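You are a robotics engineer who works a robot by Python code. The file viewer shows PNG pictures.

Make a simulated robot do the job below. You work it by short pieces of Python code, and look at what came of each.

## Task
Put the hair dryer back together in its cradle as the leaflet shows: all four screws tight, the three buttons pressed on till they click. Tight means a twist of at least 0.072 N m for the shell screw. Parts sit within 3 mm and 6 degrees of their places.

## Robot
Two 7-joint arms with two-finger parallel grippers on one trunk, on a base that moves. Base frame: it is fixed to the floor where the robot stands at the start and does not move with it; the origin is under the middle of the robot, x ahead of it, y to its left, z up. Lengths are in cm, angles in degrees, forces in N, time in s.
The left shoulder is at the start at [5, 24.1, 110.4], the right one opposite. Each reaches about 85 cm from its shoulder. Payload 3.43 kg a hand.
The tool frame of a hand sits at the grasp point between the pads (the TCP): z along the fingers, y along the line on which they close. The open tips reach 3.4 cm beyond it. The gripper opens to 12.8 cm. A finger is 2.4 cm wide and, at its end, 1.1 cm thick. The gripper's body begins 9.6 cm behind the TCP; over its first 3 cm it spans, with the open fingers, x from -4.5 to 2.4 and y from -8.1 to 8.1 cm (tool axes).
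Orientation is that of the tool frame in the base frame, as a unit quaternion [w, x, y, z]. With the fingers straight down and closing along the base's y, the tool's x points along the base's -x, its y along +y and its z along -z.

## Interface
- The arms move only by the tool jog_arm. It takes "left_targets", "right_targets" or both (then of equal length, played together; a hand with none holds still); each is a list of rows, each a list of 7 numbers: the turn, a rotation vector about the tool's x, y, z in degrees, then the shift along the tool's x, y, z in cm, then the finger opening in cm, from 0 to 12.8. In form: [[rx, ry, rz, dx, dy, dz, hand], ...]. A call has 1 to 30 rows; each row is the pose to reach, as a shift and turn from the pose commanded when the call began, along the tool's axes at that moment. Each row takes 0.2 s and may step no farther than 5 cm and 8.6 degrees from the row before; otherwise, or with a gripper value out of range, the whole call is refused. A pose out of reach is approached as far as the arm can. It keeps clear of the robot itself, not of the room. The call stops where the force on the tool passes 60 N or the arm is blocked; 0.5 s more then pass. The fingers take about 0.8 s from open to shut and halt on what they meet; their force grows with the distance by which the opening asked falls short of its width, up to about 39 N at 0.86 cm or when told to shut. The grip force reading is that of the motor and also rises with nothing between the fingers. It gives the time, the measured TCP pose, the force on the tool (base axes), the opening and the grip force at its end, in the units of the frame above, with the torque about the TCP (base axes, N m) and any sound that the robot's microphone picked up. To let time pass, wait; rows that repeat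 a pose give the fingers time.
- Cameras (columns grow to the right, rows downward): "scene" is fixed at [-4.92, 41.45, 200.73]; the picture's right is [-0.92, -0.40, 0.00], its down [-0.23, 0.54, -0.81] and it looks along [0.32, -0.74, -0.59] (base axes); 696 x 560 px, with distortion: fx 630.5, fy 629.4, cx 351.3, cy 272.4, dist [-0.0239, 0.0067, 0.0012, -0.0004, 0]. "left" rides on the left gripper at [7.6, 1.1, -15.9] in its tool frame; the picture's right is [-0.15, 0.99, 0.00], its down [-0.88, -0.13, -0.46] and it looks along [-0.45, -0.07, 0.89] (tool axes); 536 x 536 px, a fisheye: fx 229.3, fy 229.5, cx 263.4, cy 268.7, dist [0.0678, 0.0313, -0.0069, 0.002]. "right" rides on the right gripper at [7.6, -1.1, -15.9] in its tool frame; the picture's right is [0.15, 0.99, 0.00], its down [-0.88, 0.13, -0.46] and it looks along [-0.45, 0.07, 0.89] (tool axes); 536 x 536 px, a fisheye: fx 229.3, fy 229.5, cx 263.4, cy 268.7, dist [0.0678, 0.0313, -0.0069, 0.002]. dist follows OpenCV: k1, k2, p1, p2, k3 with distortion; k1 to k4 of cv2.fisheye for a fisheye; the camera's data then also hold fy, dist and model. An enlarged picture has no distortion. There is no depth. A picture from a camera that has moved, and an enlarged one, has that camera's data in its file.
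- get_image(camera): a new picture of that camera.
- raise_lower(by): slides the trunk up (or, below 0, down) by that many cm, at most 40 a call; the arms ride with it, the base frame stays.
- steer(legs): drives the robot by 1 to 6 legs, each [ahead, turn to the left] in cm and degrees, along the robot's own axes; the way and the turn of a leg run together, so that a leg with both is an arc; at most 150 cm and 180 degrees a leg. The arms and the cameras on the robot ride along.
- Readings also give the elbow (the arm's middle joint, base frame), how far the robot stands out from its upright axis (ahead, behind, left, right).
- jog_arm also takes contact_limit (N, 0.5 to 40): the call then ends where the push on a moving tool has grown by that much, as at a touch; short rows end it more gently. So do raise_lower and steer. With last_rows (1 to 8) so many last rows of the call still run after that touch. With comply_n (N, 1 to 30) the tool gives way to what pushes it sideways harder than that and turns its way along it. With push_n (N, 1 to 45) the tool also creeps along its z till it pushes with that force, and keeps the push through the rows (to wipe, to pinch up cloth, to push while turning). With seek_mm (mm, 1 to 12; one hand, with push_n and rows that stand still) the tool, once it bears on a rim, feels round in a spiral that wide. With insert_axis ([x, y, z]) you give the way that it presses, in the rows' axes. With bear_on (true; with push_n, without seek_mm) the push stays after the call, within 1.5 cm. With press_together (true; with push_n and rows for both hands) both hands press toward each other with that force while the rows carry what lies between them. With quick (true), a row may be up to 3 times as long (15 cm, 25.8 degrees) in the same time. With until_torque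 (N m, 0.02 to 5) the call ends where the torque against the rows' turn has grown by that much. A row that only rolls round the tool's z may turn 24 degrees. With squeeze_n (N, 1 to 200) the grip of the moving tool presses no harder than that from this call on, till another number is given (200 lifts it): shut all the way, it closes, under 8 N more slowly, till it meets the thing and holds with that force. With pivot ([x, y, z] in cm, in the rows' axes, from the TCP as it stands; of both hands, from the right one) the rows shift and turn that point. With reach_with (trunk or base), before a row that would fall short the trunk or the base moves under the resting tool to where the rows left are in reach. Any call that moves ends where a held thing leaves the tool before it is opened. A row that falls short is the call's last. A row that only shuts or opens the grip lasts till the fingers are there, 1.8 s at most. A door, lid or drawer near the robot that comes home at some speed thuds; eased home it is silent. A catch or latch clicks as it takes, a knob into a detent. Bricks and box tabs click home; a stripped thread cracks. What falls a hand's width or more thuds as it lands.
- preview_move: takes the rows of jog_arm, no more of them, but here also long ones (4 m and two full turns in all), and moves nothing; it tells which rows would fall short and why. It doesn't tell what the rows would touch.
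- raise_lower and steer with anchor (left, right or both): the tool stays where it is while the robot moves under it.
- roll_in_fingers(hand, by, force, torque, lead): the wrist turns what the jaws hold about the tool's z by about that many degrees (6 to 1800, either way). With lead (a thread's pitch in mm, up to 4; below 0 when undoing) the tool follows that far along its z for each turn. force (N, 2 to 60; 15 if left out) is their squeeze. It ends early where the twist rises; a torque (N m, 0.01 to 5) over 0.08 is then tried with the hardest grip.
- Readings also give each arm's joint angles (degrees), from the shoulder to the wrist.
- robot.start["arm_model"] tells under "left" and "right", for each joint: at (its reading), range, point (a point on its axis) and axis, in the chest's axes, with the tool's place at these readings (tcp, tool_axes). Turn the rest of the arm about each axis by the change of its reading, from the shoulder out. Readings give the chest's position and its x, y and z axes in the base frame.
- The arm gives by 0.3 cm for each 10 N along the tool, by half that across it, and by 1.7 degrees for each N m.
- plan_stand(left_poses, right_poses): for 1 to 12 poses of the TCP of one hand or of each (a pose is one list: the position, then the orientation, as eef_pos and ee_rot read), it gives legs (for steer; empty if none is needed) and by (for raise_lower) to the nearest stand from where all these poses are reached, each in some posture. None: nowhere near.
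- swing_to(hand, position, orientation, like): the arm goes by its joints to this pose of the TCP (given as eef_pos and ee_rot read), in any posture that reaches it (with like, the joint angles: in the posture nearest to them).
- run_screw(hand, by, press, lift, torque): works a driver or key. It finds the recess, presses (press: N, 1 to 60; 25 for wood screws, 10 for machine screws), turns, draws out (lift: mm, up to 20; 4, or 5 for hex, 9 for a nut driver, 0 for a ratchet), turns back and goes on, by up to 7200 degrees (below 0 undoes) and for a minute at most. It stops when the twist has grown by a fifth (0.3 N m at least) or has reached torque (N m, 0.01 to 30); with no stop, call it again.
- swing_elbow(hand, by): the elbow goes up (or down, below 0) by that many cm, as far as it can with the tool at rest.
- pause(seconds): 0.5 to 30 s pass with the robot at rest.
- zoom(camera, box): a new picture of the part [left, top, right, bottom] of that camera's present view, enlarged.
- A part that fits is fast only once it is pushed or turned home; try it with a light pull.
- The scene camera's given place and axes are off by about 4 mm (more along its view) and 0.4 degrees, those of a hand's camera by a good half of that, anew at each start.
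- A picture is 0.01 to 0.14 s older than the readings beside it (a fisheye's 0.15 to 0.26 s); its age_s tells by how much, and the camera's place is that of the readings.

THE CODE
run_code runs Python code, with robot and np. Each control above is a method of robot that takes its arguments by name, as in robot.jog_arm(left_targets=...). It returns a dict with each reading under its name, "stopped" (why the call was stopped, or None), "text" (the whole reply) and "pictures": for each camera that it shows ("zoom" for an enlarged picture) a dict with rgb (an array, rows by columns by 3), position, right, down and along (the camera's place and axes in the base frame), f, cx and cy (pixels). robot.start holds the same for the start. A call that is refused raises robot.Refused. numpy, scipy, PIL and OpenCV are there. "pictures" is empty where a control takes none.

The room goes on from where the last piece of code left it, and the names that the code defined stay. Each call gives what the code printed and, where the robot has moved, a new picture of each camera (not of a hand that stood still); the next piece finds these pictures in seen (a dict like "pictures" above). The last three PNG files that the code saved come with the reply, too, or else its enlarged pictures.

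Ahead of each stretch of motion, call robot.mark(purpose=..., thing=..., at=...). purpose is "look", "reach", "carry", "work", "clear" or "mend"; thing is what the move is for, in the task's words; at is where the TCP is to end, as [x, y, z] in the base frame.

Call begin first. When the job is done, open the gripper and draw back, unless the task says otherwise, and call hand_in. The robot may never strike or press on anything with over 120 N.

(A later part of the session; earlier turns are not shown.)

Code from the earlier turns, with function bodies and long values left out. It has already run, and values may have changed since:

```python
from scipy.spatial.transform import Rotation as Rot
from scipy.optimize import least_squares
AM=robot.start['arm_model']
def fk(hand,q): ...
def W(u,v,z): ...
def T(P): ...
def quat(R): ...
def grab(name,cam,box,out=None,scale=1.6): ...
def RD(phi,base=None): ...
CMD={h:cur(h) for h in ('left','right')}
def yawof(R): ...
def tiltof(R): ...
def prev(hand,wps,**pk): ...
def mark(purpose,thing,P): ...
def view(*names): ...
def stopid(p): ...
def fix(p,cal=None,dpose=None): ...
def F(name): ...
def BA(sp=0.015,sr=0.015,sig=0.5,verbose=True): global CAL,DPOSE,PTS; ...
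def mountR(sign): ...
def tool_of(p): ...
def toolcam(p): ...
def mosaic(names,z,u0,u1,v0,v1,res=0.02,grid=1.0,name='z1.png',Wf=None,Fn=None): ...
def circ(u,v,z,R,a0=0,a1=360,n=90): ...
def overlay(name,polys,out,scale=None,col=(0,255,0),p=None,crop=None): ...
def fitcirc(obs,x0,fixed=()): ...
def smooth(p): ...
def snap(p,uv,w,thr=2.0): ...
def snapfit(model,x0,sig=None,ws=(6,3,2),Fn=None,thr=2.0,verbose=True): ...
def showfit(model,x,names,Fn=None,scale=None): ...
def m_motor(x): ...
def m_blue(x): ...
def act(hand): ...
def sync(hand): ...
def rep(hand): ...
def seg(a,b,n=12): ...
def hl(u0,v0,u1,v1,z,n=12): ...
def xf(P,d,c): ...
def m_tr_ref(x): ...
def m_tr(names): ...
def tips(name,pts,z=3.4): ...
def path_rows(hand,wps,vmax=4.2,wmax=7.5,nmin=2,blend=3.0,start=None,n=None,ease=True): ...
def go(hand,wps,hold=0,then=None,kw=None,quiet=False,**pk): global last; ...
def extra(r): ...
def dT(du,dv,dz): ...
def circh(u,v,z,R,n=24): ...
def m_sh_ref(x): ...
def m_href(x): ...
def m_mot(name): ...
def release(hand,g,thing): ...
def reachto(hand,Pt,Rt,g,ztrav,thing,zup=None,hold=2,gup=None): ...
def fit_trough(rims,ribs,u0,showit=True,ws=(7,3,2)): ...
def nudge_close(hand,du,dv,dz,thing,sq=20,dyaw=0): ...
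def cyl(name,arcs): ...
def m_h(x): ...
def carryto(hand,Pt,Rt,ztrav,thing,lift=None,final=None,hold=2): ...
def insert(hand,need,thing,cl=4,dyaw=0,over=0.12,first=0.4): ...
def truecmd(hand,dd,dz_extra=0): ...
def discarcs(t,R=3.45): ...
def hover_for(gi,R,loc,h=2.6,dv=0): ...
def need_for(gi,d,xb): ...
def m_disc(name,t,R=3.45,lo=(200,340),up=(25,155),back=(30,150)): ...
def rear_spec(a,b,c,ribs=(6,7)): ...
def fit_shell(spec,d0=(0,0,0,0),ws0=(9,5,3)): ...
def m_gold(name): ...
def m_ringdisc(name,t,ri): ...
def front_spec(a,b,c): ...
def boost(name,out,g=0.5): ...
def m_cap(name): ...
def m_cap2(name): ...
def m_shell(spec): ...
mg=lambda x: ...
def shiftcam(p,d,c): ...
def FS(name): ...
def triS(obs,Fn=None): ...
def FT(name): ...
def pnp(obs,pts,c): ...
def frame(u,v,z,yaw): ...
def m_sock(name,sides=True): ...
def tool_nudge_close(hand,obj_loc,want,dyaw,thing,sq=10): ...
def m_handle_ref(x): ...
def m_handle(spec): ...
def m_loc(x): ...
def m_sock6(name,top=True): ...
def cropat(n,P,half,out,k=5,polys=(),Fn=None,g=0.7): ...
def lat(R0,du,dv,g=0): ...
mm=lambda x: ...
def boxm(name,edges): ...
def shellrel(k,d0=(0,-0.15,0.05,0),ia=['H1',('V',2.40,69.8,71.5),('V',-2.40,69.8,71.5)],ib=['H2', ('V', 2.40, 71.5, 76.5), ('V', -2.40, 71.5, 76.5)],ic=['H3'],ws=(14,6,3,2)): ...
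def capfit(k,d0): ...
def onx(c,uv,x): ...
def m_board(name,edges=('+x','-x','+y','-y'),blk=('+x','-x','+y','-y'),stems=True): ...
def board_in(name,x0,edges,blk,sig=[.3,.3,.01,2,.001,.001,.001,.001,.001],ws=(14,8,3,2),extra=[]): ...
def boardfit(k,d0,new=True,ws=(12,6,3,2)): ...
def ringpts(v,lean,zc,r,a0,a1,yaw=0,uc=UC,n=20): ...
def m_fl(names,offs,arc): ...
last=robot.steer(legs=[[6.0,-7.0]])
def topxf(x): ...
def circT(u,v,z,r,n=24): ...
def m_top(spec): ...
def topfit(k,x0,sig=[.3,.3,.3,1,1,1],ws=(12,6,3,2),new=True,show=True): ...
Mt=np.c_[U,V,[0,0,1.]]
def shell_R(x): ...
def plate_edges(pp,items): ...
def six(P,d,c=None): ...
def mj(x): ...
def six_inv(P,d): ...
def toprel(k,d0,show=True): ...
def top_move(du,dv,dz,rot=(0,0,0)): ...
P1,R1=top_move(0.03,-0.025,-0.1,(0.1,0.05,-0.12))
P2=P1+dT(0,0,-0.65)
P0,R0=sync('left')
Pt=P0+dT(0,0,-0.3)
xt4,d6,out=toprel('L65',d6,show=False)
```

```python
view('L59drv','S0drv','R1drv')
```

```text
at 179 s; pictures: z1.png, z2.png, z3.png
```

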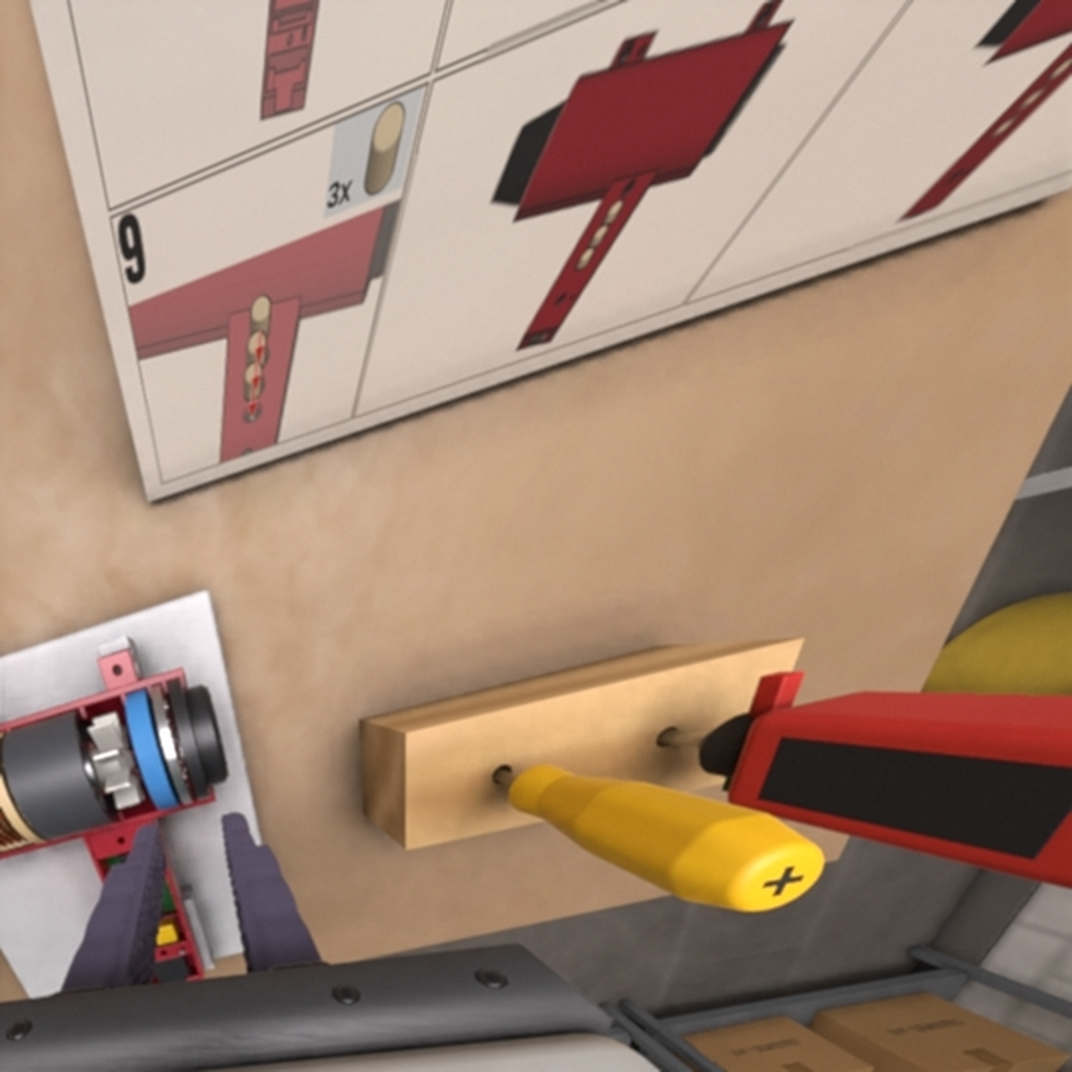

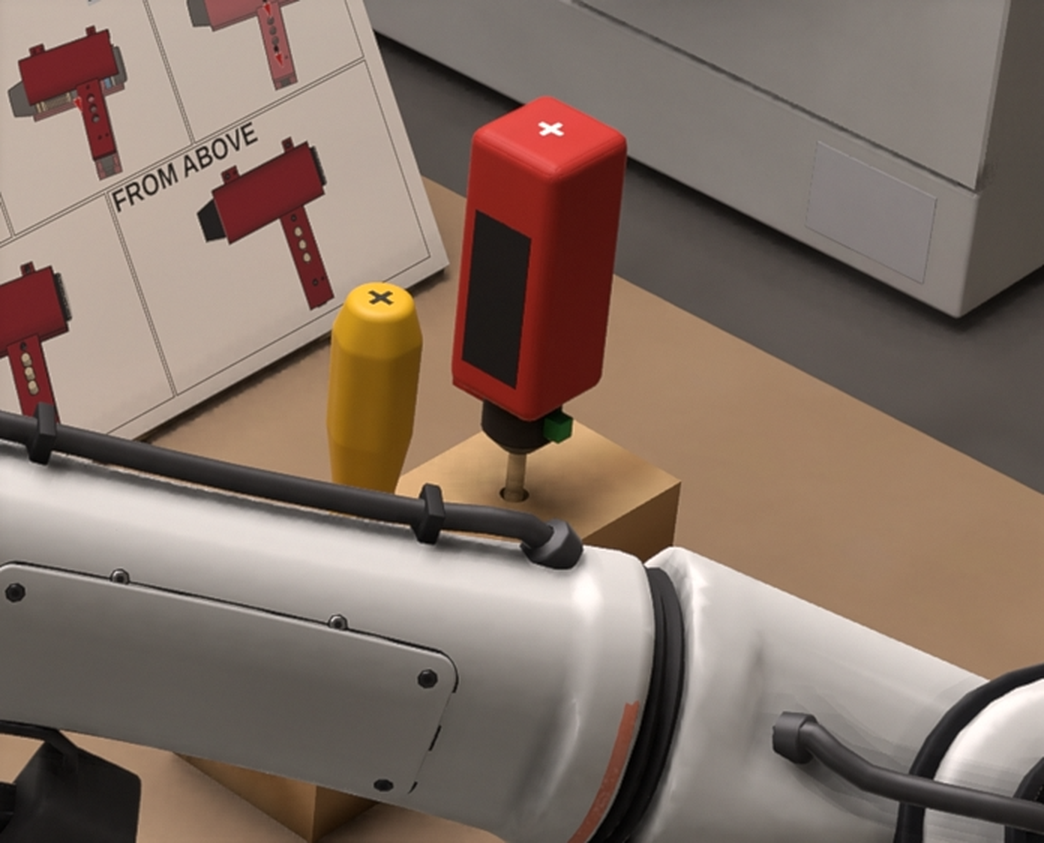

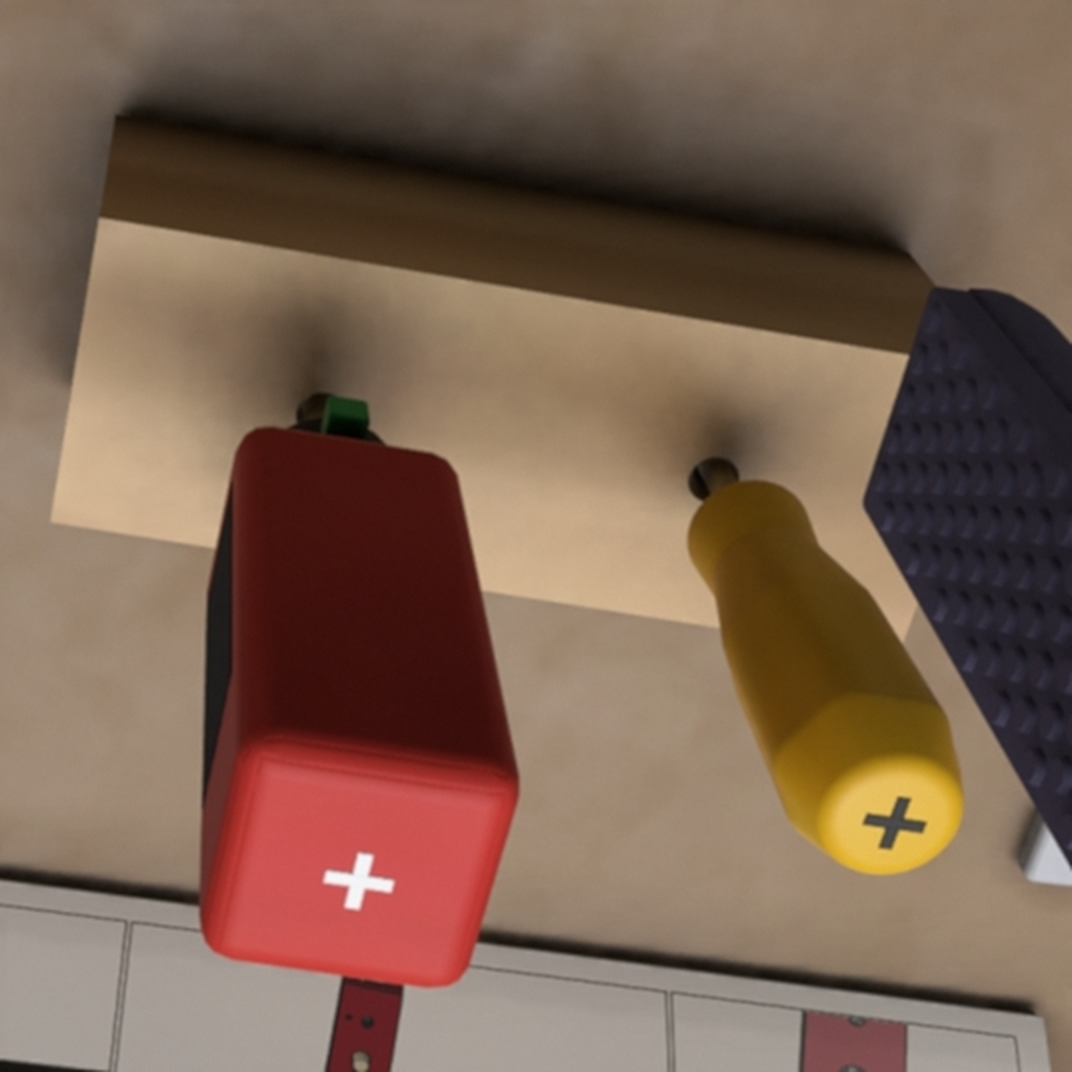

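```python
print(last['right_joint angles'],T(act('right')[0]),yawof(act('right')[1]))
print(triS([('S0drv',551,129),('R1drv',359,881),('R65drv',529,839)],Fn=F))
print(triS([('S0drv',514,494),('L65drv',899,851),('L59drv',668,737),('R65drv',375,396)],Fn=F))
print(triS([('S0drv',381,298),('R1drv',895,823),('L59drv',784,882)],Fn=F))
def base_now():
    b=last['robot x, y, heading']; return np.array([b[0],b[1],0.]),b[2]
def equiv(P,R,bu,bv,bh,dz=0):
    B0,h0=base_now(); B1=W(bu,bv,0); h1=bh-23.6
    Rz=Rot.from_euler('z',h0-h1,degrees=True).as_matrix()
    return B0+Rz@(P-B1)-np.array([0,0,dz]),Rz@R
def prevlong(hand,poses):
    P0,R0=CMD[hand]; rows=[[float(x) for x in np.r_[np.degrees(Rot.from_matrix(R0.T@R).as_rotvec()),R0.T@(P-P0),5]] for P,R in poses]
    return robot.preview_move(**{hand+'_targets':rows})['text']
sync('right')
tg=[((75.7,-95.4,105),0),((75.7,-95.4,95.5),0),((75.7,-95.4,106),0),((68,-62,106),30),((63.8,-25.4,104),70),((63.8,-25.4,97),70),((66.6,-62,106),40),((85.7,-53.3,106),40),((85.7,-53.3,100),40)]
for bu,bv,bh in [(38.9,-56.7,15),(38.9,-56.7,22),(38.9,-56.7,30),(35,-57.2,22),(35,-57.4,30)]:
    print(bu,bv,bh,prevlong('right',[equiv(W(*p),RD(y),bu,bv,bh) for p,y in tg]))
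print(robot.plan_stand(right_poses=[list(W(*p))+list(quat(RD(y))) for p,y in tg])['text'])
```

```text
[9.9, 121.7, 16.1, 106.1, 128.7, -103.7, 22.8] [  64.7   -100.608  112.18 ] -7.225211080161429
(array([ 74.724, -93.008, 103.046]), array([0.04, 0.08, 0.1 ]))
(array([ 74.726, -93.024,  87.478]), array([0.18, 0.08, 0.25, 0.16]))
(array([ 74.668, -84.384,  99.994]), array([0.13, 0.1 , 0.21]))
38.9 -56.7 15 right hand would fall short: row 5, 6, 7, 8, 9 (row 5: joint 2 at its end (1 is at the shoulder); short by 33.4 cm and 36.0 degrees; another posture of the arm reaches the last pose; with reach_with the robot looks for a place from which the rows are in reach)
38.9 -56.7 22 right hand would fall short: row 5, 6, 7 (row 5: joint 2 at its end (1 is at the shoulder); short by 30.1 cm and 33.0 degrees; another posture of the arm reaches the last pose; with reach_with the robot looks for a place from which the rows are in reach)
38.9 -56.7 30 right hand would fall short: row 5, 6, 7 (row 5: joint 2 at its end (1 is at the shoulder); short by 26.0 cm and 29.0 degrees; another posture of the arm reaches the last pose; with reach_with the robot looks for a place from which the rows are in reach)
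35 -57.2 22 right hand would fall short: row 5, 6, 7, 8, 9 (row 5: joint 2 at its end (1 is at the shoulder); short by 29.4 cm and 32.0 degrees; another posture of the arm reaches the last pose; with reach_with the robot looks for a place from which the rows are in reach)
35 -57.4 30 right hand would fall short: row 5, 6, 7 (row 5: joint 2 at its end (1 is at the shoulder); short by 25.0 cm and 27.0 degrees; another posture of the arm reaches the last pose; with reach_with the robot looks for a place from which the rows are in reach)
legs: [[0.0, -90.0], [-15.0, 0.0], [0.0, 105.0]]
by: 0.0
at 179 s; pictures: scene
```

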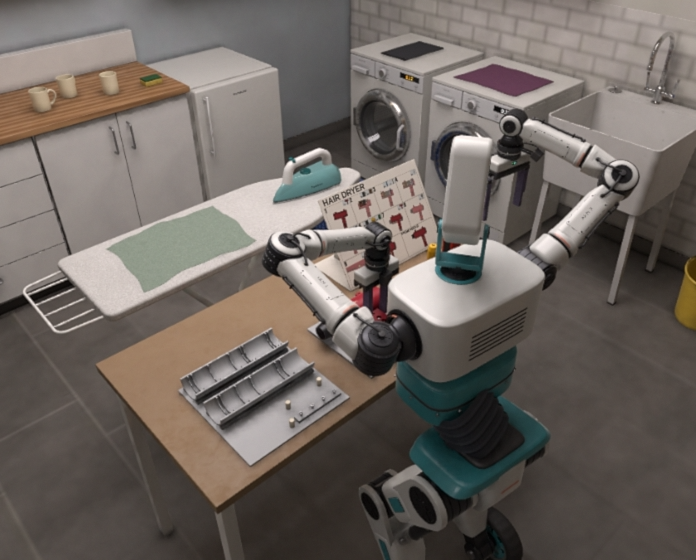

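```python
am=robot.start['arm_model']
for s in ('left','right'):
    print(s); a=am[s]
    for k,v in a.items(): print('  ',k,v)
print(robot.start['left_joint angles'],robot.start['right_joint angles'],last['right_elbow'],T(np.array(last['right_elbow'])),last['chest axes'],last['chest position'])
```

```text
left
   at [124.48, -1.15, -87.73, 58.28, -60.28, 108.4, -114.93]
   range [[-66.0, 170.0], [-23.0, 147.0], [-147.0, 147.0], [2.0, 144.0], [-164.0, 164.0], [-115.0, 115.0], [-172.0, 172.0]]
   point [[5.0, 17.67, 0.0], [5.0, 24.11, 0.0], [12.66, 23.93, 5.26], [30.47, 21.5, 17.59], [35.76, 14.25, 21.56], [43.92, -3.29, 28.0], [43.92, -3.3, 22.5]]
   axis [[0.0, -1.0, 0.0], [-0.5662, 0.0, 0.8243], [-0.8241, 0.02, -0.5661], [0.5651, -0.0396, -0.8241], [-0.4003, 0.8603, -0.3158], [0.9067, 0.4218, -0.0001], [0.0001, 0.0001, 1.0]]
   slides [False, False, False, False, False, False, False]
   tcp [43.92, -3.3, 4.4]
   tool_axes [[-1.0, -0.0003, 0.0001], [-0.0003, 1.0, -0.0001], [-0.0001, -0.0001, -1.0]]
right
   at [9.79, 121.83, 16.33, 105.85, 128.86, -103.97, 22.71]
   range [[-66.0, 170.0], [-23.0, 147.0], [-147.0, 147.0], [2.0, 144.0], [-164.0, 164.0], [-115.0, 115.0], [-172.0, 172.0]]
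   point [[5.0, -17.68, 0.0], [5.0, -24.12, 0.0], [4.17, -32.02, 4.83], [4.03, -50.16, 16.91], [12.95, -48.11, 20.44], [31.21, -40.47, 25.37], [31.21, -40.47, 19.87]]
   axis [[0.0, -1.0, 0.0], [-0.9854, 0.0, -0.17], [-0.0897, -0.8496, 0.5197], [-0.4157, 0.5061, 0.7557], [0.8951, 0.3747, 0.2415], [0.3861, -0.9224, 0.0], [0.0, 0.0, -1.0]]
   slides [False, False, False, False, False, False, False]
   tcp [31.21, -40.47, 1.77]
   tool_axes [[-1.0, -0.0001, 0.0], [-0.0001, 1.0, 0.0], [0.0, 0.0, -1.0]]
[124.5, -1.1, -87.7, 58.3, -60.3, 108.4, -114.9] [9.8, 121.8, 16.3, 105.8, 128.9, -104.0, 22.7] [-9.18, -112.61, 127.53] [  36.671 -106.867  127.53 ] [[0.8589, -0.5122, 0.0005], [0.5122, 0.8589, -0.0001], [-0.0003, 0.0003, 1.0]] [12.91, -67.38, 110.45]
at 179 s; pictures: none, as the robot has not moved
```

```python
RG=np.array(AM['right']['range'],float)
def to_chest(p,yaw,bu,bv,bh,cz=110.4):
    Rz=Rot.from_euler('z',-bh,degrees=True).as_matrix(); P=Rz@(np.array(p,float)-[bu,bv,cz])
    R=Rz@Mt.T@RD(yaw); return P,R
def ik(hand,P,R,q0,w=0.02,qref=None):
    qref=q0 if qref is None else qref
    def f(q):
        p,r,_=fk(hand,q); return np.r_[p-P,np.degrees(Rot.from_matrix(r@R.T).as_rotvec()),w*(q-qref)/10]
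    s=least_squares(f,np.clip(q0,RG[:,0]+.1,RG[:,1]-.1),bounds=(RG[:,0],RG[:,1])); return s.x,np.linalg.norm(s.fun[:6])
# mirror of a left working posture
ql=np.array([108.3,11.3,-105.2,104.3,-74.8,74.7,95.7]); pl,Rl,ptl=fk('left',ql)
best=[]
import itertools
for sg in itertools.product([1,-1],repeat=4):
    q=ql.copy(); q[[2,4,5,6]]*=sg; p,r,pt=fk('right',q); best.append((np.linalg.norm(pt*[1,-1,1]-ptl)+np.linalg.norm(p*[1,-1,1]-pl),sg))
print(sorted(best)[:3])
q=ql.copy(); q[[2,4,5,6]]*=sorted(best)[0][1]; print(q,fk('right',q)[1].round(2),Rl.round(2))
```

```text
[(np.float64(0.042530758379872476), (1, 1, 1, -1)), (np.float64(0.04253075837988115), (1, 1, 1, 1)), (np.float64(14.707593058611259), (1, -1, -1, -1))]
[ 108.3   11.3 -105.2  104.3  -74.8   74.7  -95.7] [[-1.   -0.07 -0.  ]
 [-0.07  1.    0.  ]
 [ 0.    0.   -1.  ]] [[ 0.99  0.12 -0.  ]
 [ 0.12 -0.99 -0.  ]
 [-0.    0.   -1.  ]]
at 179 s; pictures: none, as the robot has not moved
```

```python
qr=np.array([115,20,-105,100,-75,85,-90.])
def evalstand(bu,bv,bh,cz=110.4,tg=None):
    print('stand',bu,bv,bh,cz)
    q=qr.copy()
    for nm,p,y in tg:
        P,R=to_chest(p,y,bu,bv,bh,cz)
        def f(q):
            pp,r,pts=fk('right',q); mid=RG.mean(1); half=(RG[:,1]-RG[:,0])/2
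            return np.r_[pp-P,np.degrees(Rot.from_matrix(r@R.T).as_rotvec()),0.1*((q-mid)/half)**4]
        s=least_squares(f,q,bounds=(RG[:,0],RG[:,1])); q=s.x; pts=fk('right',q)[2]
        print('  %-6s'%nm,q.round(0),'err %.2f'%np.linalg.norm(s.fun[:6]),'margin %.0f'%np.min(np.minimum(q-RG[:,0],RG[:,1]-q)),'tcp',P.round(0),'elbow',pts[3].round(0))
tg=[('drvUp',(74.7,-93,104),0),('drv',(74.7,-93,95.5),0),('H1up',(66.6,-62,106),60),('sD',(63.8,-25.4,97.5),100),('sDup',(63.8,-25.4,103),100),('sA',(63.8,-36.2,97.5),100),('H1',(66.6,-62,100.5),80),('H4up',(85.7,-53.3,106),80),('H4',(85.7,-53.3,100.5),80)]
for st in [(38.9,-56.7,25),(38.9,-56.7,32),(38.9,-56.7,32,120),(38.4,-50.5,25),(40,-44,10)]: evalstand(*st,tg=tg)
```

```text
stand 38.9 -56.7 25 110.4
  drvUp  [ 170.   87. -138.  125.  -68.  115. -114.] err 14.59 margin 0 tcp [ 17. -48.  -6.] elbow [  7. -55.   2.]
  drv    [  73.  131.  -62.  133.  -72.   93. -150.] err 0.00 margin 11 tcp [ 17. -48. -15.] elbow [-13. -49.   6.]
  H1up   [ -28.  132.   75.  134.  -39.   87. -136.] err 0.00 margin 10 tcp [ 23. -17.  -4.] elbow [ 16. -46.  19.]
  sD     [ -66.  147.   87.  122.  -68.   78. -167.] err 25.37 margin 0 tcp [ 36.  18. -13.] elbow [ 30. -39.  11.]
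  sDup   [ -62.  147.   90.  119.  -63.   82. -168.] err 25.55 margin 0 tcp [36. 18. -7.] elbow [ 29. -39.  13.]
  sA     [ -66.  147.   89.  125.  -67.   82. -163.] err 16.04 margin 0 tcp [ 31.   8. -13.] elbow [ 30. -39.  11.]
  H1     [ -37.  131.   74.  142.  -49.   81. -150.] err 0.00 margin 2 tcp [ 23. -17. -10.] elbow [ 19. -46.  17.]
  H4up   [ -66.  143.   93.   96.  -68.  105. -172.] err 0.49 margin 0 tcp [ 44. -17.  -4.] elbow [ 29. -41.  11.]
  H4     [ -66.  141.   84.  102.  -70.   96. -172.] err 0.45 margin 0 tcp [ 44. -17. -10.] elbow [ 28. -42.  10.]
stand 38.9 -56.7 32 110.4
  drvUp  [ 170.   88. -126.  144.  -51.  115.  -85.] err 19.72 margin 0 tcp [ 11. -50.  -6.] elbow [  7. -55.   2.]
  drv    [  85.  141.  -69.  134.  -74.  101. -154.] err 0.00 margin 6 tcp [ 11. -50. -15.] elbow [-18. -45.   3.]
  H1up   [ -20.  126.   69.  139.  -36.   89. -132.] err 0.00 margin 5 tcp [ 21. -19.  -4.] elbow [ 12. -48.  18.]
  sD     [ -66.  147.   86.  119.  -69.   80. -163.] err 21.47 margin 0 tcp [ 38.  13. -13.] elbow [ 30. -39.  11.]
  sDup   [ -64.  147.   90.  117.  -64.   85. -164.] err 21.68 margin 0 tcp [38. 13. -7.] elbow [ 29. -39.  12.]
  sA     [ -66.  147.   88.  124.  -67.   83. -157.] err 12.49 margin 0 tcp [ 32.   4. -13.] elbow [ 30. -39.  11.]
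  H1     [ -43.  124.   83.  144.  -48.   89. -142.] err 1.20 margin 0 tcp [ 21. -19. -10.] elbow [ 18. -49.  14.]
  H4up   [ -54.  133.   79.  103.  -63.  100. -172.] err 0.00 margin 0 tcp [ 41. -22.  -4.] elbow [ 24. -45.  13.]
  H4     [ -53.  132.   69.  108.  -65.   90. -172.] err 0.00 margin 0 tcp [ 41. -22. -10.] elbow [ 23. -46.  13.]
stand 38.9 -56.7 32 120
  drvUp  [  86.  142.  -71.  134.  -76.   99. -154.] err 0.00 margin 5 tcp [ 11. -50. -16.] elbow [-18. -45.   2.]
  drv    [  73.  143.  -88.  136.  -86.   74. -155.] err 0.00 margin 4 tcp [ 11. -50. -24.] elbow [-17. -44.   7.]
  H1up   [ 156.   47. -127.  144.  -49.   71. -133.] err 3.41 margin 0 tcp [ 21. -19. -14.] elbow [ 15. -46.  20.]
  sD     [  97.  -10.  -95.   79.  -82.   85. -160.] err 0.00 margin 12 tcp [ 38.  13. -22.] elbow [ 35. -17.   3.]
  sDup   [ 104.  -10.  -92.   77.  -76.   88. -161.] err 0.00 margin 11 tcp [ 38.  13. -17.] elbow [ 34. -17.   7.]
  sA     [ 101.    6.  -98.  108.  -81.   80. -147.] err 0.00 margin 25 tcp [ 32.   4. -22.] elbow [ 35. -25.   6.]
  H1     [ 154.   34. -142.  144.  -56.   52. -155.] err 5.31 margin 0 tcp [ 21. -19. -20.] elbow [ 18. -40.  23.]
  H4up   [ 110.   51.  -97.  111.  -75.   94. -168.] err 0.00 margin 4 tcp [ 41. -22. -14.] elbow [ 25. -47.   7.]
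  H4     [ 103.   52.  -98.  114.  -82.   89. -167.] err 0.00 margin 5 tcp [ 41. -22. -20.] elbow [ 25. -47.   4.]
stand 38.4 -50.5 25 110.4
  drvUp  [ 170.   87. -146.  103.  -81.  115. -139.] err 19.14 margin 0 tcp [ 15. -54.  -6.] elbow [  7. -55.   2.]
  drv    [  77.  134.  -68.  123.  -75.   96. -163.] err 0.00 margin 9 tcp [ 15. -54. -15.] elbow [-14. -48.   5.]
  H1up   [ -15.  119.   64.  140.  -37.   93. -143.] err 0.00 margin 4 tcp [ 21. -22.  -4.] elbow [ 10. -50.  16.]
  sD     [ -66.  147.   87.  123.  -68.   81. -166.] err 19.82 margin 0 tcp [ 34.  12. -13.] elbow [ 30. -39.  11.]
  sDup   [ -61.  147.   90.  120.  -61.   84. -167.] err 19.98 margin 0 tcp [34. 12. -7.] elbow [ 29. -39.  13.]
  sA     [ -66.  147.   90.  128.  -66.   84. -161.] err 10.63 margin 0 tcp [ 29.   2. -13.] elbow [ 30. -39.  11.]
  H1     [ -46.  115.   87.  144.  -49.   96. -154.] err 1.67 margin 0 tcp [ 21. -22. -10.] elbow [ 16. -51.  10.]
  H4up   [ -66.  133.   96.  105.  -68.  108. -172.] err 1.94 margin 0 tcp [ 42. -23.  -4.] elbow [ 25. -46.   9.]
  H4     [ -66.  130.   87.  111.  -71.   99. -172.] err 2.06 margin 0 tcp [ 42. -23. -10.] elbow [ 25. -46.   9.]
stand 40 -44 10 110.4
  drvUp  [  45.  119.  -32.  105.  -66.  100. -171.] err 0.00 margin 1 tcp [ 26. -54.  -6.] elbow [ -4. -52.  11.]
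  drv    [  57.  116.  -52.  112.  -75.   91. -169.] err 0.00 margin 3 tcp [ 26. -54. -15.] elbow [ -4. -53.   8.]
  H1up   [ 131.   62.  -84.  136.  -45.  103. -149.] err 0.00 margin 8 tcp [ 23. -22.  -4.] elbow [ 17. -51.  11.]
  sD     [ 111.  -13.  -86.   92.  -70.   89. -165.] err 0.00 margin 7 tcp [ 27.  14. -13.] elbow [ 33. -15.  11.]
  sDup   [ 117.  -13.  -82.   87.  -64.   93. -168.] err 0.00 margin 4 tcp [27. 14. -7.] elbow [ 31. -15.  14.]
  sA     [ 110.    5.  -84.  116.  -69.   88. -158.] err 0.00 margin 14 tcp [ 25.   4. -13.] elbow [ 34. -25.  11.]
  H1     [ 114.   64.  -76.  144.  -54.  102. -165.] err 0.00 margin 0 tcp [ 23. -22. -10.] elbow [ 19. -51.   7.]
  H4up   [ 100.   35.  -67.  106.  -74.  115. -172.] err 5.12 margin 0 tcp [ 43. -17.  -4.] elbow [ 31. -40.   5.]
  H4     [  90.   35.  -63.  110.  -82.  115. -172.] err 4.65 margin 0 tcp [ 43. -17. -10.] elbow [ 31. -41.   1.]
at 179 s; pictures: none, as the robot has not moved
```

```python
def evalstand(bu,bv,bh,cz,tg,hand='right',q0=(105,100,-100,120,-75,90,-150),show=True):
    if show: print('stand',bu,bv,bh,cz)
    q=np.array(q0,float); out={}
    for nm,p,y in tg:
        P,R=to_chest(p,y,bu,bv,bh,cz)
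        def f(q):
            pp,r,pts=fk(hand,q); mid=RG.mean(1); half=(RG[:,1]-RG[:,0])/2
            return np.r_[pp-P,np.degrees(Rot.from_matrix(r@R.T).as_rotvec()),0.05*((q-mid)/half)**6,0.002*(q[0]-105),0.002*(q[2]+100)]
        s=least_squares(f,q,bounds=(RG[:,0],RG[:,1])); q=s.x; pts=fk(hand,q)[2]; out[nm]=q
        if show: print('  %-6s'%nm,q.round(0),'err %.2f'%np.linalg.norm(s.fun[:6]),'margin %.0f'%np.min(np.minimum(q-RG[:,0],RG[:,1]-q)),'tcp',P.round(0),'elbow',pts[3].round(0))
    return out
tg=[('drvHov',(74.7,-93,109),0),('drv',(74.7,-93,95.5),0),('drvUp',(74.7,-93,104),0),('mid',(70,-78,106),0),('H1up',(66.6,-62,105),0),('H1',(66.6,-62,100.5),0),('sA',(63.8,-36.2,97.5),0),('sD',(63.8,-25.4,97.5),0),('sDup',(63.8,-25.4,103),0),('H4up',(85.7,-53.3,106),0),('H4',(85.7,-53.3,100.5),0),('b3',(63.4,-22.1,85),0),('B3',(70.3,-62,89),0)]
for st in [(33,-56,28,122),(31,-55.8,28,122),(31,-55.8,33,122),(29,-55.5,28,122)]: evalstand(*st,tg=tg)
```

```text
stand 33 -56 28 122
  drvHov [ 103.  118.  -76.  121.  -81.  115. -148.] err 0.00 margin 0 tcp [ 19. -52. -13.] elbow [ -8. -52.  -2.]
  drv    [ 102.  125. -102.  125.  -97.   92. -151.] err 0.00 margin 19 tcp [ 19. -52. -26.] elbow [-11. -51.  -4.]
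  drvUp  [ 104.  122.  -86.  124.  -87.  107. -149.] err 0.00 margin 8 tcp [ 19. -52. -18.] elbow [ -9. -52.  -3.]
  mid    [ 112.  103.  -88.  144.  -74.  107. -109.] err 0.00 margin 0 tcp [ 22. -37. -16.] elbow [  0. -55.  -2.]
  H1up   [111.  62. -95. 143. -73.  90. -71.] err 0.00 margin 1 tcp [ 27. -21. -17.] elbow [ 20. -50.   6.]
  H1     [ 109.   61. -104.  144.  -83.   84.  -70.] err 0.46 margin 0 tcp [ 27. -21. -22.] elbow [ 21. -50.   5.]
  sA     [ 102.    8. -103.  102.  -81.   76.  -60.] err 0.00 margin 31 tcp [ 36.   3. -24.] elbow [ 35. -26.   6.]
  sD     [  99.  -11. -103.   72.  -77.   79.  -72.] err 0.00 margin 12 tcp [ 42.  13. -24.] elbow [ 35. -16.   4.]
  sDup   [ 105.  -11. -100.   71.  -72.   84.  -73.] err 0.00 margin 12 tcp [ 42.  13. -19.] elbow [ 34. -16.   7.]
  H4up   [ 107.   45.  -99.   97.  -78.   91. -101.] err 0.00 margin 24 tcp [ 48. -22. -16.] elbow [ 27. -45.   7.]
  H4     [ 102.   45. -102.   98.  -82.   85. -100.] err 0.00 margin 30 tcp [ 48. -22. -22.] elbow [ 28. -45.   4.]
  b3     [  81.  -21. -108.   53.  -88.   73.  -78.] err 0.00 margin 2 tcp [ 43.  16. -37.] elbow [ 33. -11.  -5.]
  B3     [  90.   61. -112.  135. -107.   74.  -75.] err 0.00 margin 9 tcp [ 30. -23. -33.] elbow [ 22. -50.  -1.]
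stand 31 -55.8 28 122
  drvHov [ 104.  115.  -77.  118.  -83.  115. -148.] err 0.00 margin 0 tcp [ 21. -53. -13.] elbow [ -6. -53.  -2.]
  drv    [ 102.  121. -102.  121.  -96.   91. -151.] err 0.00 margin 21 tcp [ 21. -53. -26.] elbow [ -9. -52.  -3.]
  drvUp  [ 105.  118.  -88.  120.  -88.  107. -150.] err 0.00 margin 8 tcp [ 21. -53. -18.] elbow [ -8. -52.  -3.]
  mid    [ 111.  102.  -90.  140.  -76.  107. -112.] err 0.00 margin 4 tcp [ 24. -38. -16.] elbow [  1. -55.  -2.]
  H1up   [111.  63. -95. 140. -74.  91. -75.] err 0.00 margin 4 tcp [ 29. -22. -17.] elbow [ 20. -51.   5.]
  H1     [ 105.   64. -100.  142.  -84.   87.  -74.] err 0.00 margin 2 tcp [ 29. -22. -22.] elbow [ 20. -51.   4.]
  sA     [ 101.   10. -103.  100.  -81.   77.  -64.] err 0.00 margin 33 tcp [ 38.   2. -24.] elbow [ 35. -27.   6.]
  sD     [  99.  -10. -103.   70.  -76.   79.  -75.] err 0.00 margin 13 tcp [ 43.  11. -24.] elbow [ 35. -17.   4.]
  sDup   [ 104.   -9. -100.   69.  -72.   84.  -76.] err 0.00 margin 14 tcp [ 43.  11. -19.] elbow [ 34. -17.   7.]
  H4up   [ 107.   44. -100.   92.  -78.   91. -105.] err 0.00 margin 24 tcp [ 49. -23. -16.] elbow [ 28. -44.   6.]
  H4     [ 102.   45. -103.   94.  -82.   85. -104.] err 0.00 margin 30 tcp [ 49. -23. -22.] elbow [ 28. -44.   4.]
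  b3     [  81.  -19. -108.   51.  -87.   73.  -81.] err 0.00 margin 4 tcp [ 44.  15. -37.] elbow [ 33. -12.  -5.]
  B3     [  90.   62. -112.  132. -105.   74.  -80.] err 0.00 margin 12 tcp [ 32. -24. -33.] elbow [ 21. -51.  -1.]
stand 31 -55.8 33 122
  drvHov [ 100.  124.  -73.  119.  -82.  114. -151.] err 0.00 margin 1 tcp [ 16. -55. -13.] elbow [-11. -51.  -2.]
  drv    [ 102.  130. -100.  122.  -97.   93. -155.] err 0.00 margin 17 tcp [ 16. -55. -26.] elbow [-13. -49.  -4.]
  drvUp  [ 102.  127.  -84.  121.  -88.  108. -153.] err 0.00 margin 7 tcp [ 16. -55. -18.] elbow [-12. -50.  -3.]
  mid    [ 110.  111.  -85.  142.  -75.  110. -114.] err 0.00 margin 2 tcp [ 21. -40. -16.] elbow [ -4. -54.  -3.]
  H1up   [113.  71. -96. 144. -73.  93. -74.] err 0.17 margin 0 tcp [ 26. -25. -17.] elbow [ 16. -53.   5.]
  H1     [ 113.   70. -109.  144.  -83.   86.  -74.] err 1.00 margin 0 tcp [ 26. -25. -22.] elbow [ 17. -53.   4.]
  sA     [ 101.   16. -103.  105.  -82.   77.  -60.] err 0.00 margin 38 tcp [ 38.  -1. -24.] elbow [ 35. -31.   5.]
  sD     [  99.   -3. -104.   77.  -77.   79.  -70.] err 0.00 margin 20 tcp [ 44.   8. -24.] elbow [ 36. -21.   5.]
  sDup   [ 105.   -2. -100.   76.  -73.   83.  -71.] err 0.00 margin 21 tcp [ 44.   8. -19.] elbow [ 35. -21.   8.]
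  H4up   [ 107.   52.  -99.   98.  -79.   93. -102.] err 0.00 margin 22 tcp [ 47. -28. -16.] elbow [ 25. -47.   6.]
  H4     [ 102.   53. -102.  100.  -83.   86. -101.] err 0.00 margin 29 tcp [ 47. -28. -22.] elbow [ 25. -48.   4.]
  b3     [  84.  -12. -110.   59.  -86.   71.  -75.] err 0.00 margin 11 tcp [ 46.  11. -37.] elbow [ 35. -16.  -4.]
  B3     [  90.   70. -113.  136. -107.   75.  -79.] err 0.00 margin 8 tcp [ 30. -27. -33.] elbow [ 17. -53.  -1.]
stand 29 -55.5 28 122
  drvHov [ 105.  112.  -80.  113.  -85.  115. -150.] err 0.00 margin 0 tcp [ 23. -55. -13.] elbow [ -4. -54.  -2.]
  drv    [ 102.  118. -103.  117.  -96.   91. -152.] err 0.00 margin 20 tcp [ 23. -55. -26.] elbow [ -7. -53.  -3.]
  drvUp  [ 106.  115.  -89.  116.  -89.  107. -151.] err 0.00 margin 8 tcp [ 23. -55. -18.] elbow [ -6. -53.  -3.]
  mid    [ 111.  100.  -91.  136.  -78.  106. -115.] err 0.00 margin 8 tcp [ 26. -39. -16.] elbow [  2. -55.  -1.]
  H1up   [110.  65. -96. 137. -75.  92. -80.] err 0.00 margin 7 tcp [ 30. -23. -17.] elbow [ 19. -51.   5.]
  H1     [ 105.   65. -101.  139.  -84.   87.  -79.] err 0.00 margin 5 tcp [ 30. -23. -22.] elbow [ 19. -51.   3.]
  sA     [ 101.   11. -104.   99.  -81.   77.  -67.] err 0.00 margin 34 tcp [ 40.   1. -24.] elbow [ 35. -28.   5.]
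  sD     [  99.   -8. -104.   69.  -76.   80.  -77.] err 0.00 margin 15 tcp [ 45.  10. -24.] elbow [ 35. -18.   4.]
  sDup   [ 104.   -8. -100.   68.  -72.   84.  -78.] err 0.00 margin 15 tcp [ 45.  10. -19.] elbow [ 35. -18.   7.]
  H4up   [ 106.   43. -100.   88.  -78.   92. -108.] err 0.00 margin 23 tcp [ 51. -25. -16.] elbow [ 28. -44.   6.]
  H4     [ 101.   44. -103.   89.  -82.   85. -108.] err 0.00 margin 30 tcp [ 51. -25. -22.] elbow [ 28. -44.   4.]
  b3     [  81.  -18. -108.   49.  -86.   73.  -84.] err 0.00 margin 5 tcp [ 46.  13. -37.] elbow [ 33. -13.  -5.]
  B3     [  91.   63. -111.  129. -103.   74.  -84.] err 0.00 margin 15 tcp [ 33. -25. -33.] elbow [ 21. -51.  -1.]
at 179 s; pictures: none, as the robot has not moved
```

```python
P0,R0=CMD['left']; Pt=P0+dT(0,0,0.28); mark('clear','top shell',Pt+dT(0,0,11.5))
go('left',[(Pt,R0,6.6)],n=1,ease=False,hold=2)
last=robot.raise_lower(by=11.6); sync('left'); rep('left'); extra(last)
grab('L66c','left',[130,100,380,350],'z1.png',2)
```

```text
left t 180.0 stop: None | T [ 75.446 -62.125  88.799] yaw 180.03 tilt [-0.1  -0.24] | F [-0.7 -0.2  0.4] M [ 0.03 -0.01  0.04] gap 6.61 gf 0.1 | q [108.3, 11.4, -105.2, 104.4, -74.8, 74.7, 95.8] | err [-0.01 -0.01  0.  ] read [-0.04  0.04 -0.06] chest z 110.45
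   > left_mean force: [-0.2, -0.19, 0.58]
   > right_mean force: [0.08, -0.02, 0.19]
left t 182.0 stop: None | T [ 75.543 -62.143 100.307] yaw 180.06 tilt [-0.09 -0.24] | F [-0.9  0.3 -0.1] M [-0.03  0.01  0.  ] gap 6.61 gf 0.0 | q [108.4, 11.3, -105.1, 104.4, -74.6, 74.8, 95.8] | err [0. 0. 0.] read [-0.13  0.14 -0.04] chest z 121.8
at 182 s; pictures: scene, right, left, z1.png
```

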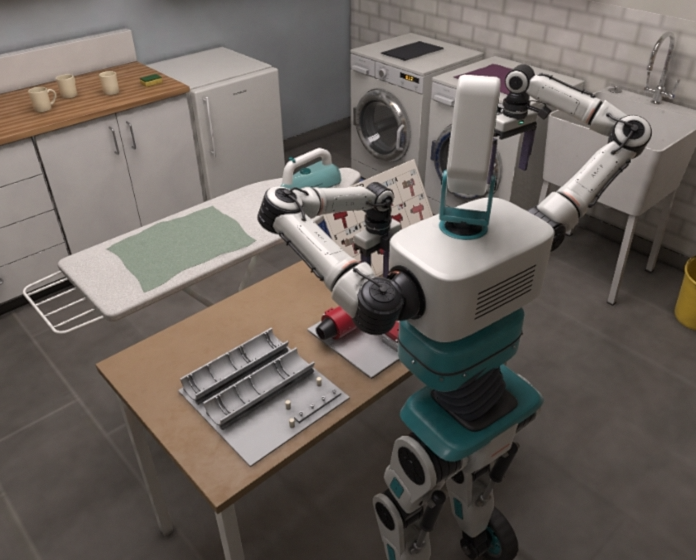

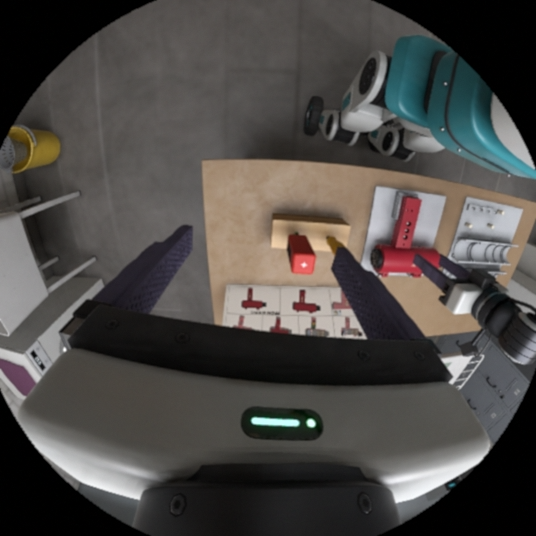

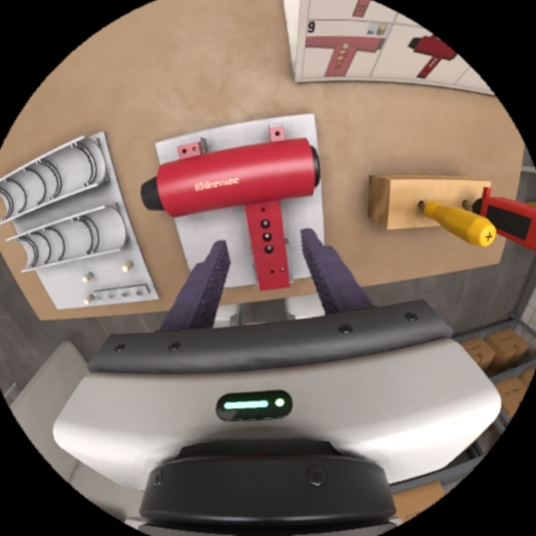

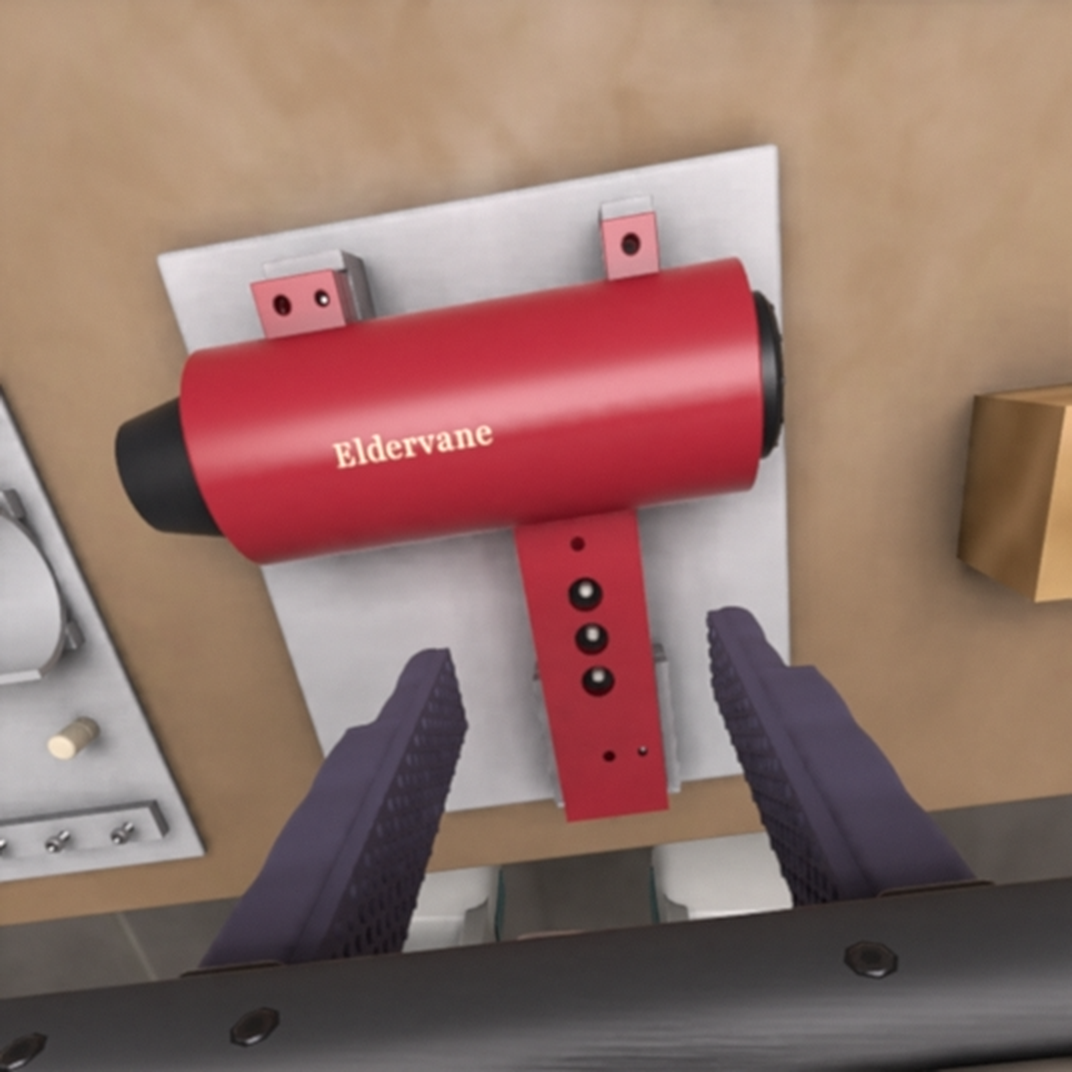

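```python
grab('L66drv','left',[410,160,536,286],None,2); grab('R66drv','right',[265,205,355,295],None,2); grab('R66cr','right',[355,175,465,285],None,2)
mark('reach','electric driver',W(74.7,-93,109))
last=robot.steer(legs=[[-10.5,0.0],[0.0,34.0]]); sync('left'); sync('right'); rep('left'); rep('right'); extra(last)
b=last['robot x, y, heading']; print('base',T(np.array([b[0],b[1],0])),b[2]+23.6)
```

```text
left t 184.9 stop: None | T [ 61.964 -39.251 100.38 ] yaw 214.39 tilt [ 0.13 -0.27] | F [-0.2  0.5  0.3] M [ 0.02  0.02 -0.02] gap 6.61 gf 0.1 | q [108.5, 11.4, -105.0, 104.6, -74.6, 74.7, 95.9] | err [0. 0. 0.] read [-0.14 -0.02 -0.01] chest z 121.86
right t 184.9 stop: None | T [ 74.83  -77.131 123.714] yaw 27.10 tilt [-0.06  0.01] | F [-0.4 -0.9  0.8] M [-0.01 -0.01 -0.01] gap 12.79 gf 0.0 | q [9.9, 122.0, 16.2, 105.8, 129.0, -103.9, 22.6] | err [0. 0. 0.] read [-0.06 -0.09 -0.12] chest z 121.86
base [ 28.741 -55.419   0.   ] 27.400000000000002
at 185 s; pictures: scene, right, left, 596_zoom.png, 597_zoom.png, 598_zoom.png
```

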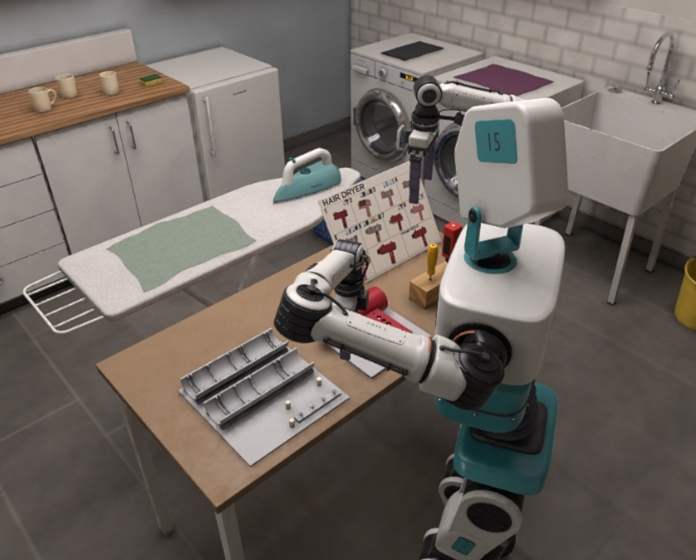

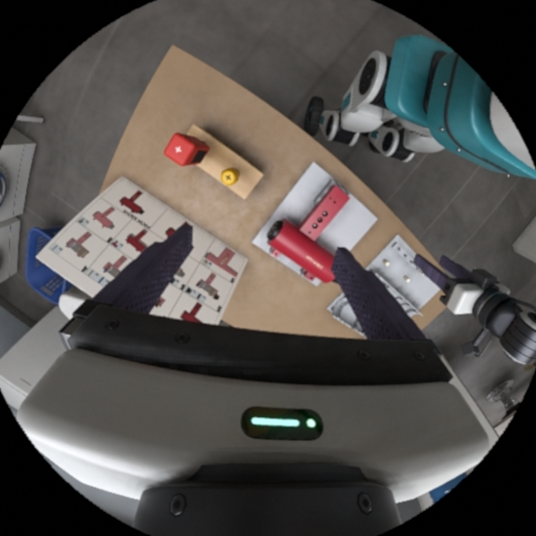

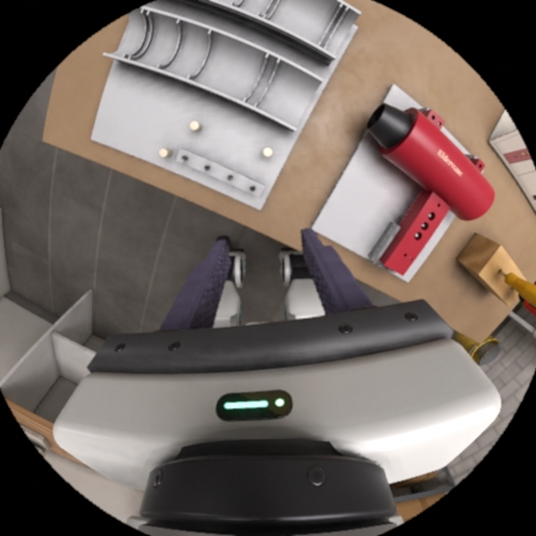

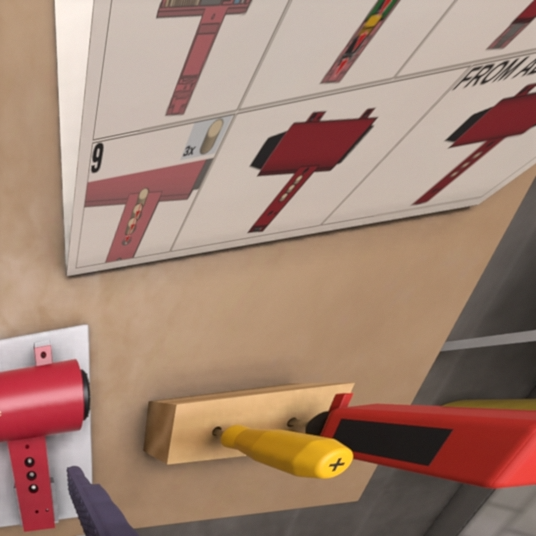

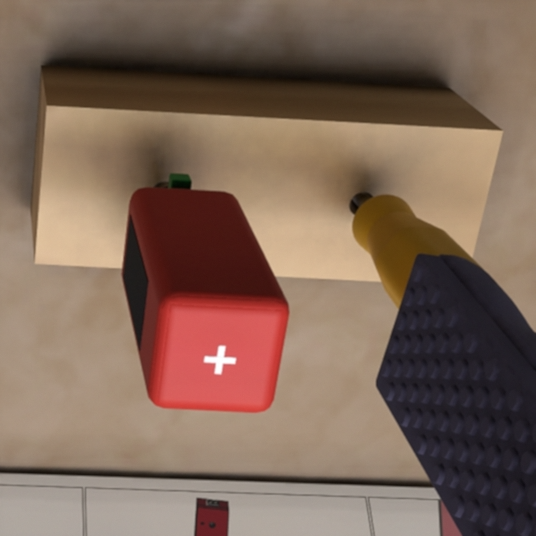

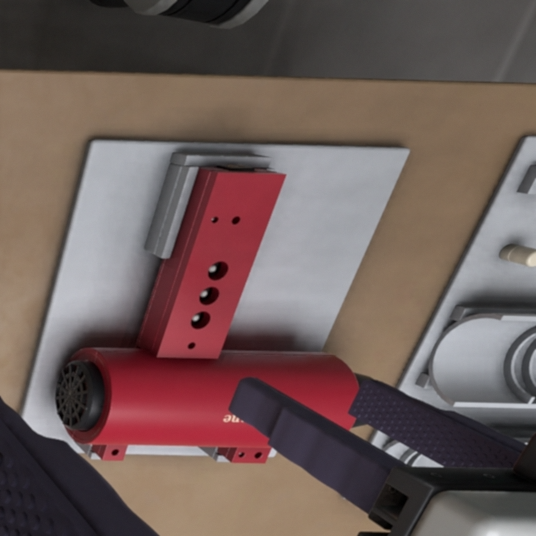

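```python
grab('L67s','left',[170,135,275,215],'z1.png',2); grab('L67cr','left',[345,85,505,290],None,2); grab('R67drv','right',[150,110,270,210],None,2); grab('R67cr','right',[245,155,385,295],None,2)
ST=(28.74,-55.42,27.4,121.86)
o=evalstand(*ST,tg=[('hov',(74.72,-93,108.5),0),('drv',(74.7,-93,95.5),0)],q0=(100,112,-78,113,95,-112,30))
q0=np.array(last['right_joint angles']); q1=o['hov']
Rz=Rot.from_euler('z',ST[2],degrees=True).as_matrix()
for t in np.linspace(0,1,9):
    p,r,pts=fk('right',q0+t*(q1-q0)); print((Rz@p+[ST[0],ST[1],ST[3]]).round(1),(Rz@r[:,2]).round(2),(Rz@pts[3]+[ST[0],ST[1],ST[3]]).round(0))
```

```text
stand 28.74 -55.42 27.4 121.86
  hov    [ 106.  111.  -81.  113.   94. -114.   30.] err 0.00 margin 1 tcp [ 24. -55. -13.] elbow [ -4. -54.  -2.]
  drv    [ 102.  116. -103.  116.   84.  -91.   28.] err 0.00 margin 24 tcp [ 24. -55. -26.] elbow [ -7. -53.  -3.]
[ 75.1 -77.  123.7] [ 0.  0. -1.] [ 55. -98. 139.]
[ 75.2 -81.6 123.2] [ 0.03 -0.02 -1.  ] [  53. -100.  137.]
[ 74.9 -85.7 122. ] [ 0.05 -0.02 -1.  ] [  51. -102.  135.]
[ 74.4 -89.  120.2] [ 0.05 -0.02 -1.  ] [  49. -103.  133.]
[ 74.  -91.4 117.9] [ 0.04 -0.01 -1.  ] [  48. -104.  130.]
[ 73.7 -93.  115.4] [ 0.03 -0.   -1.  ] [  48. -105.  127.]
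[ 73.8 -93.6 112.9] [ 0.02  0.01 -1.  ] [  48. -105.  124.]
[ 74.1 -93.6 110.5] [ 0.01  0.01 -1.  ] [  49. -105.  122.]
[ 74.7 -93.  108.5] [ 0.  0. -1.] [  50. -105.  120.]
at 185 s; pictures: z1.png
```

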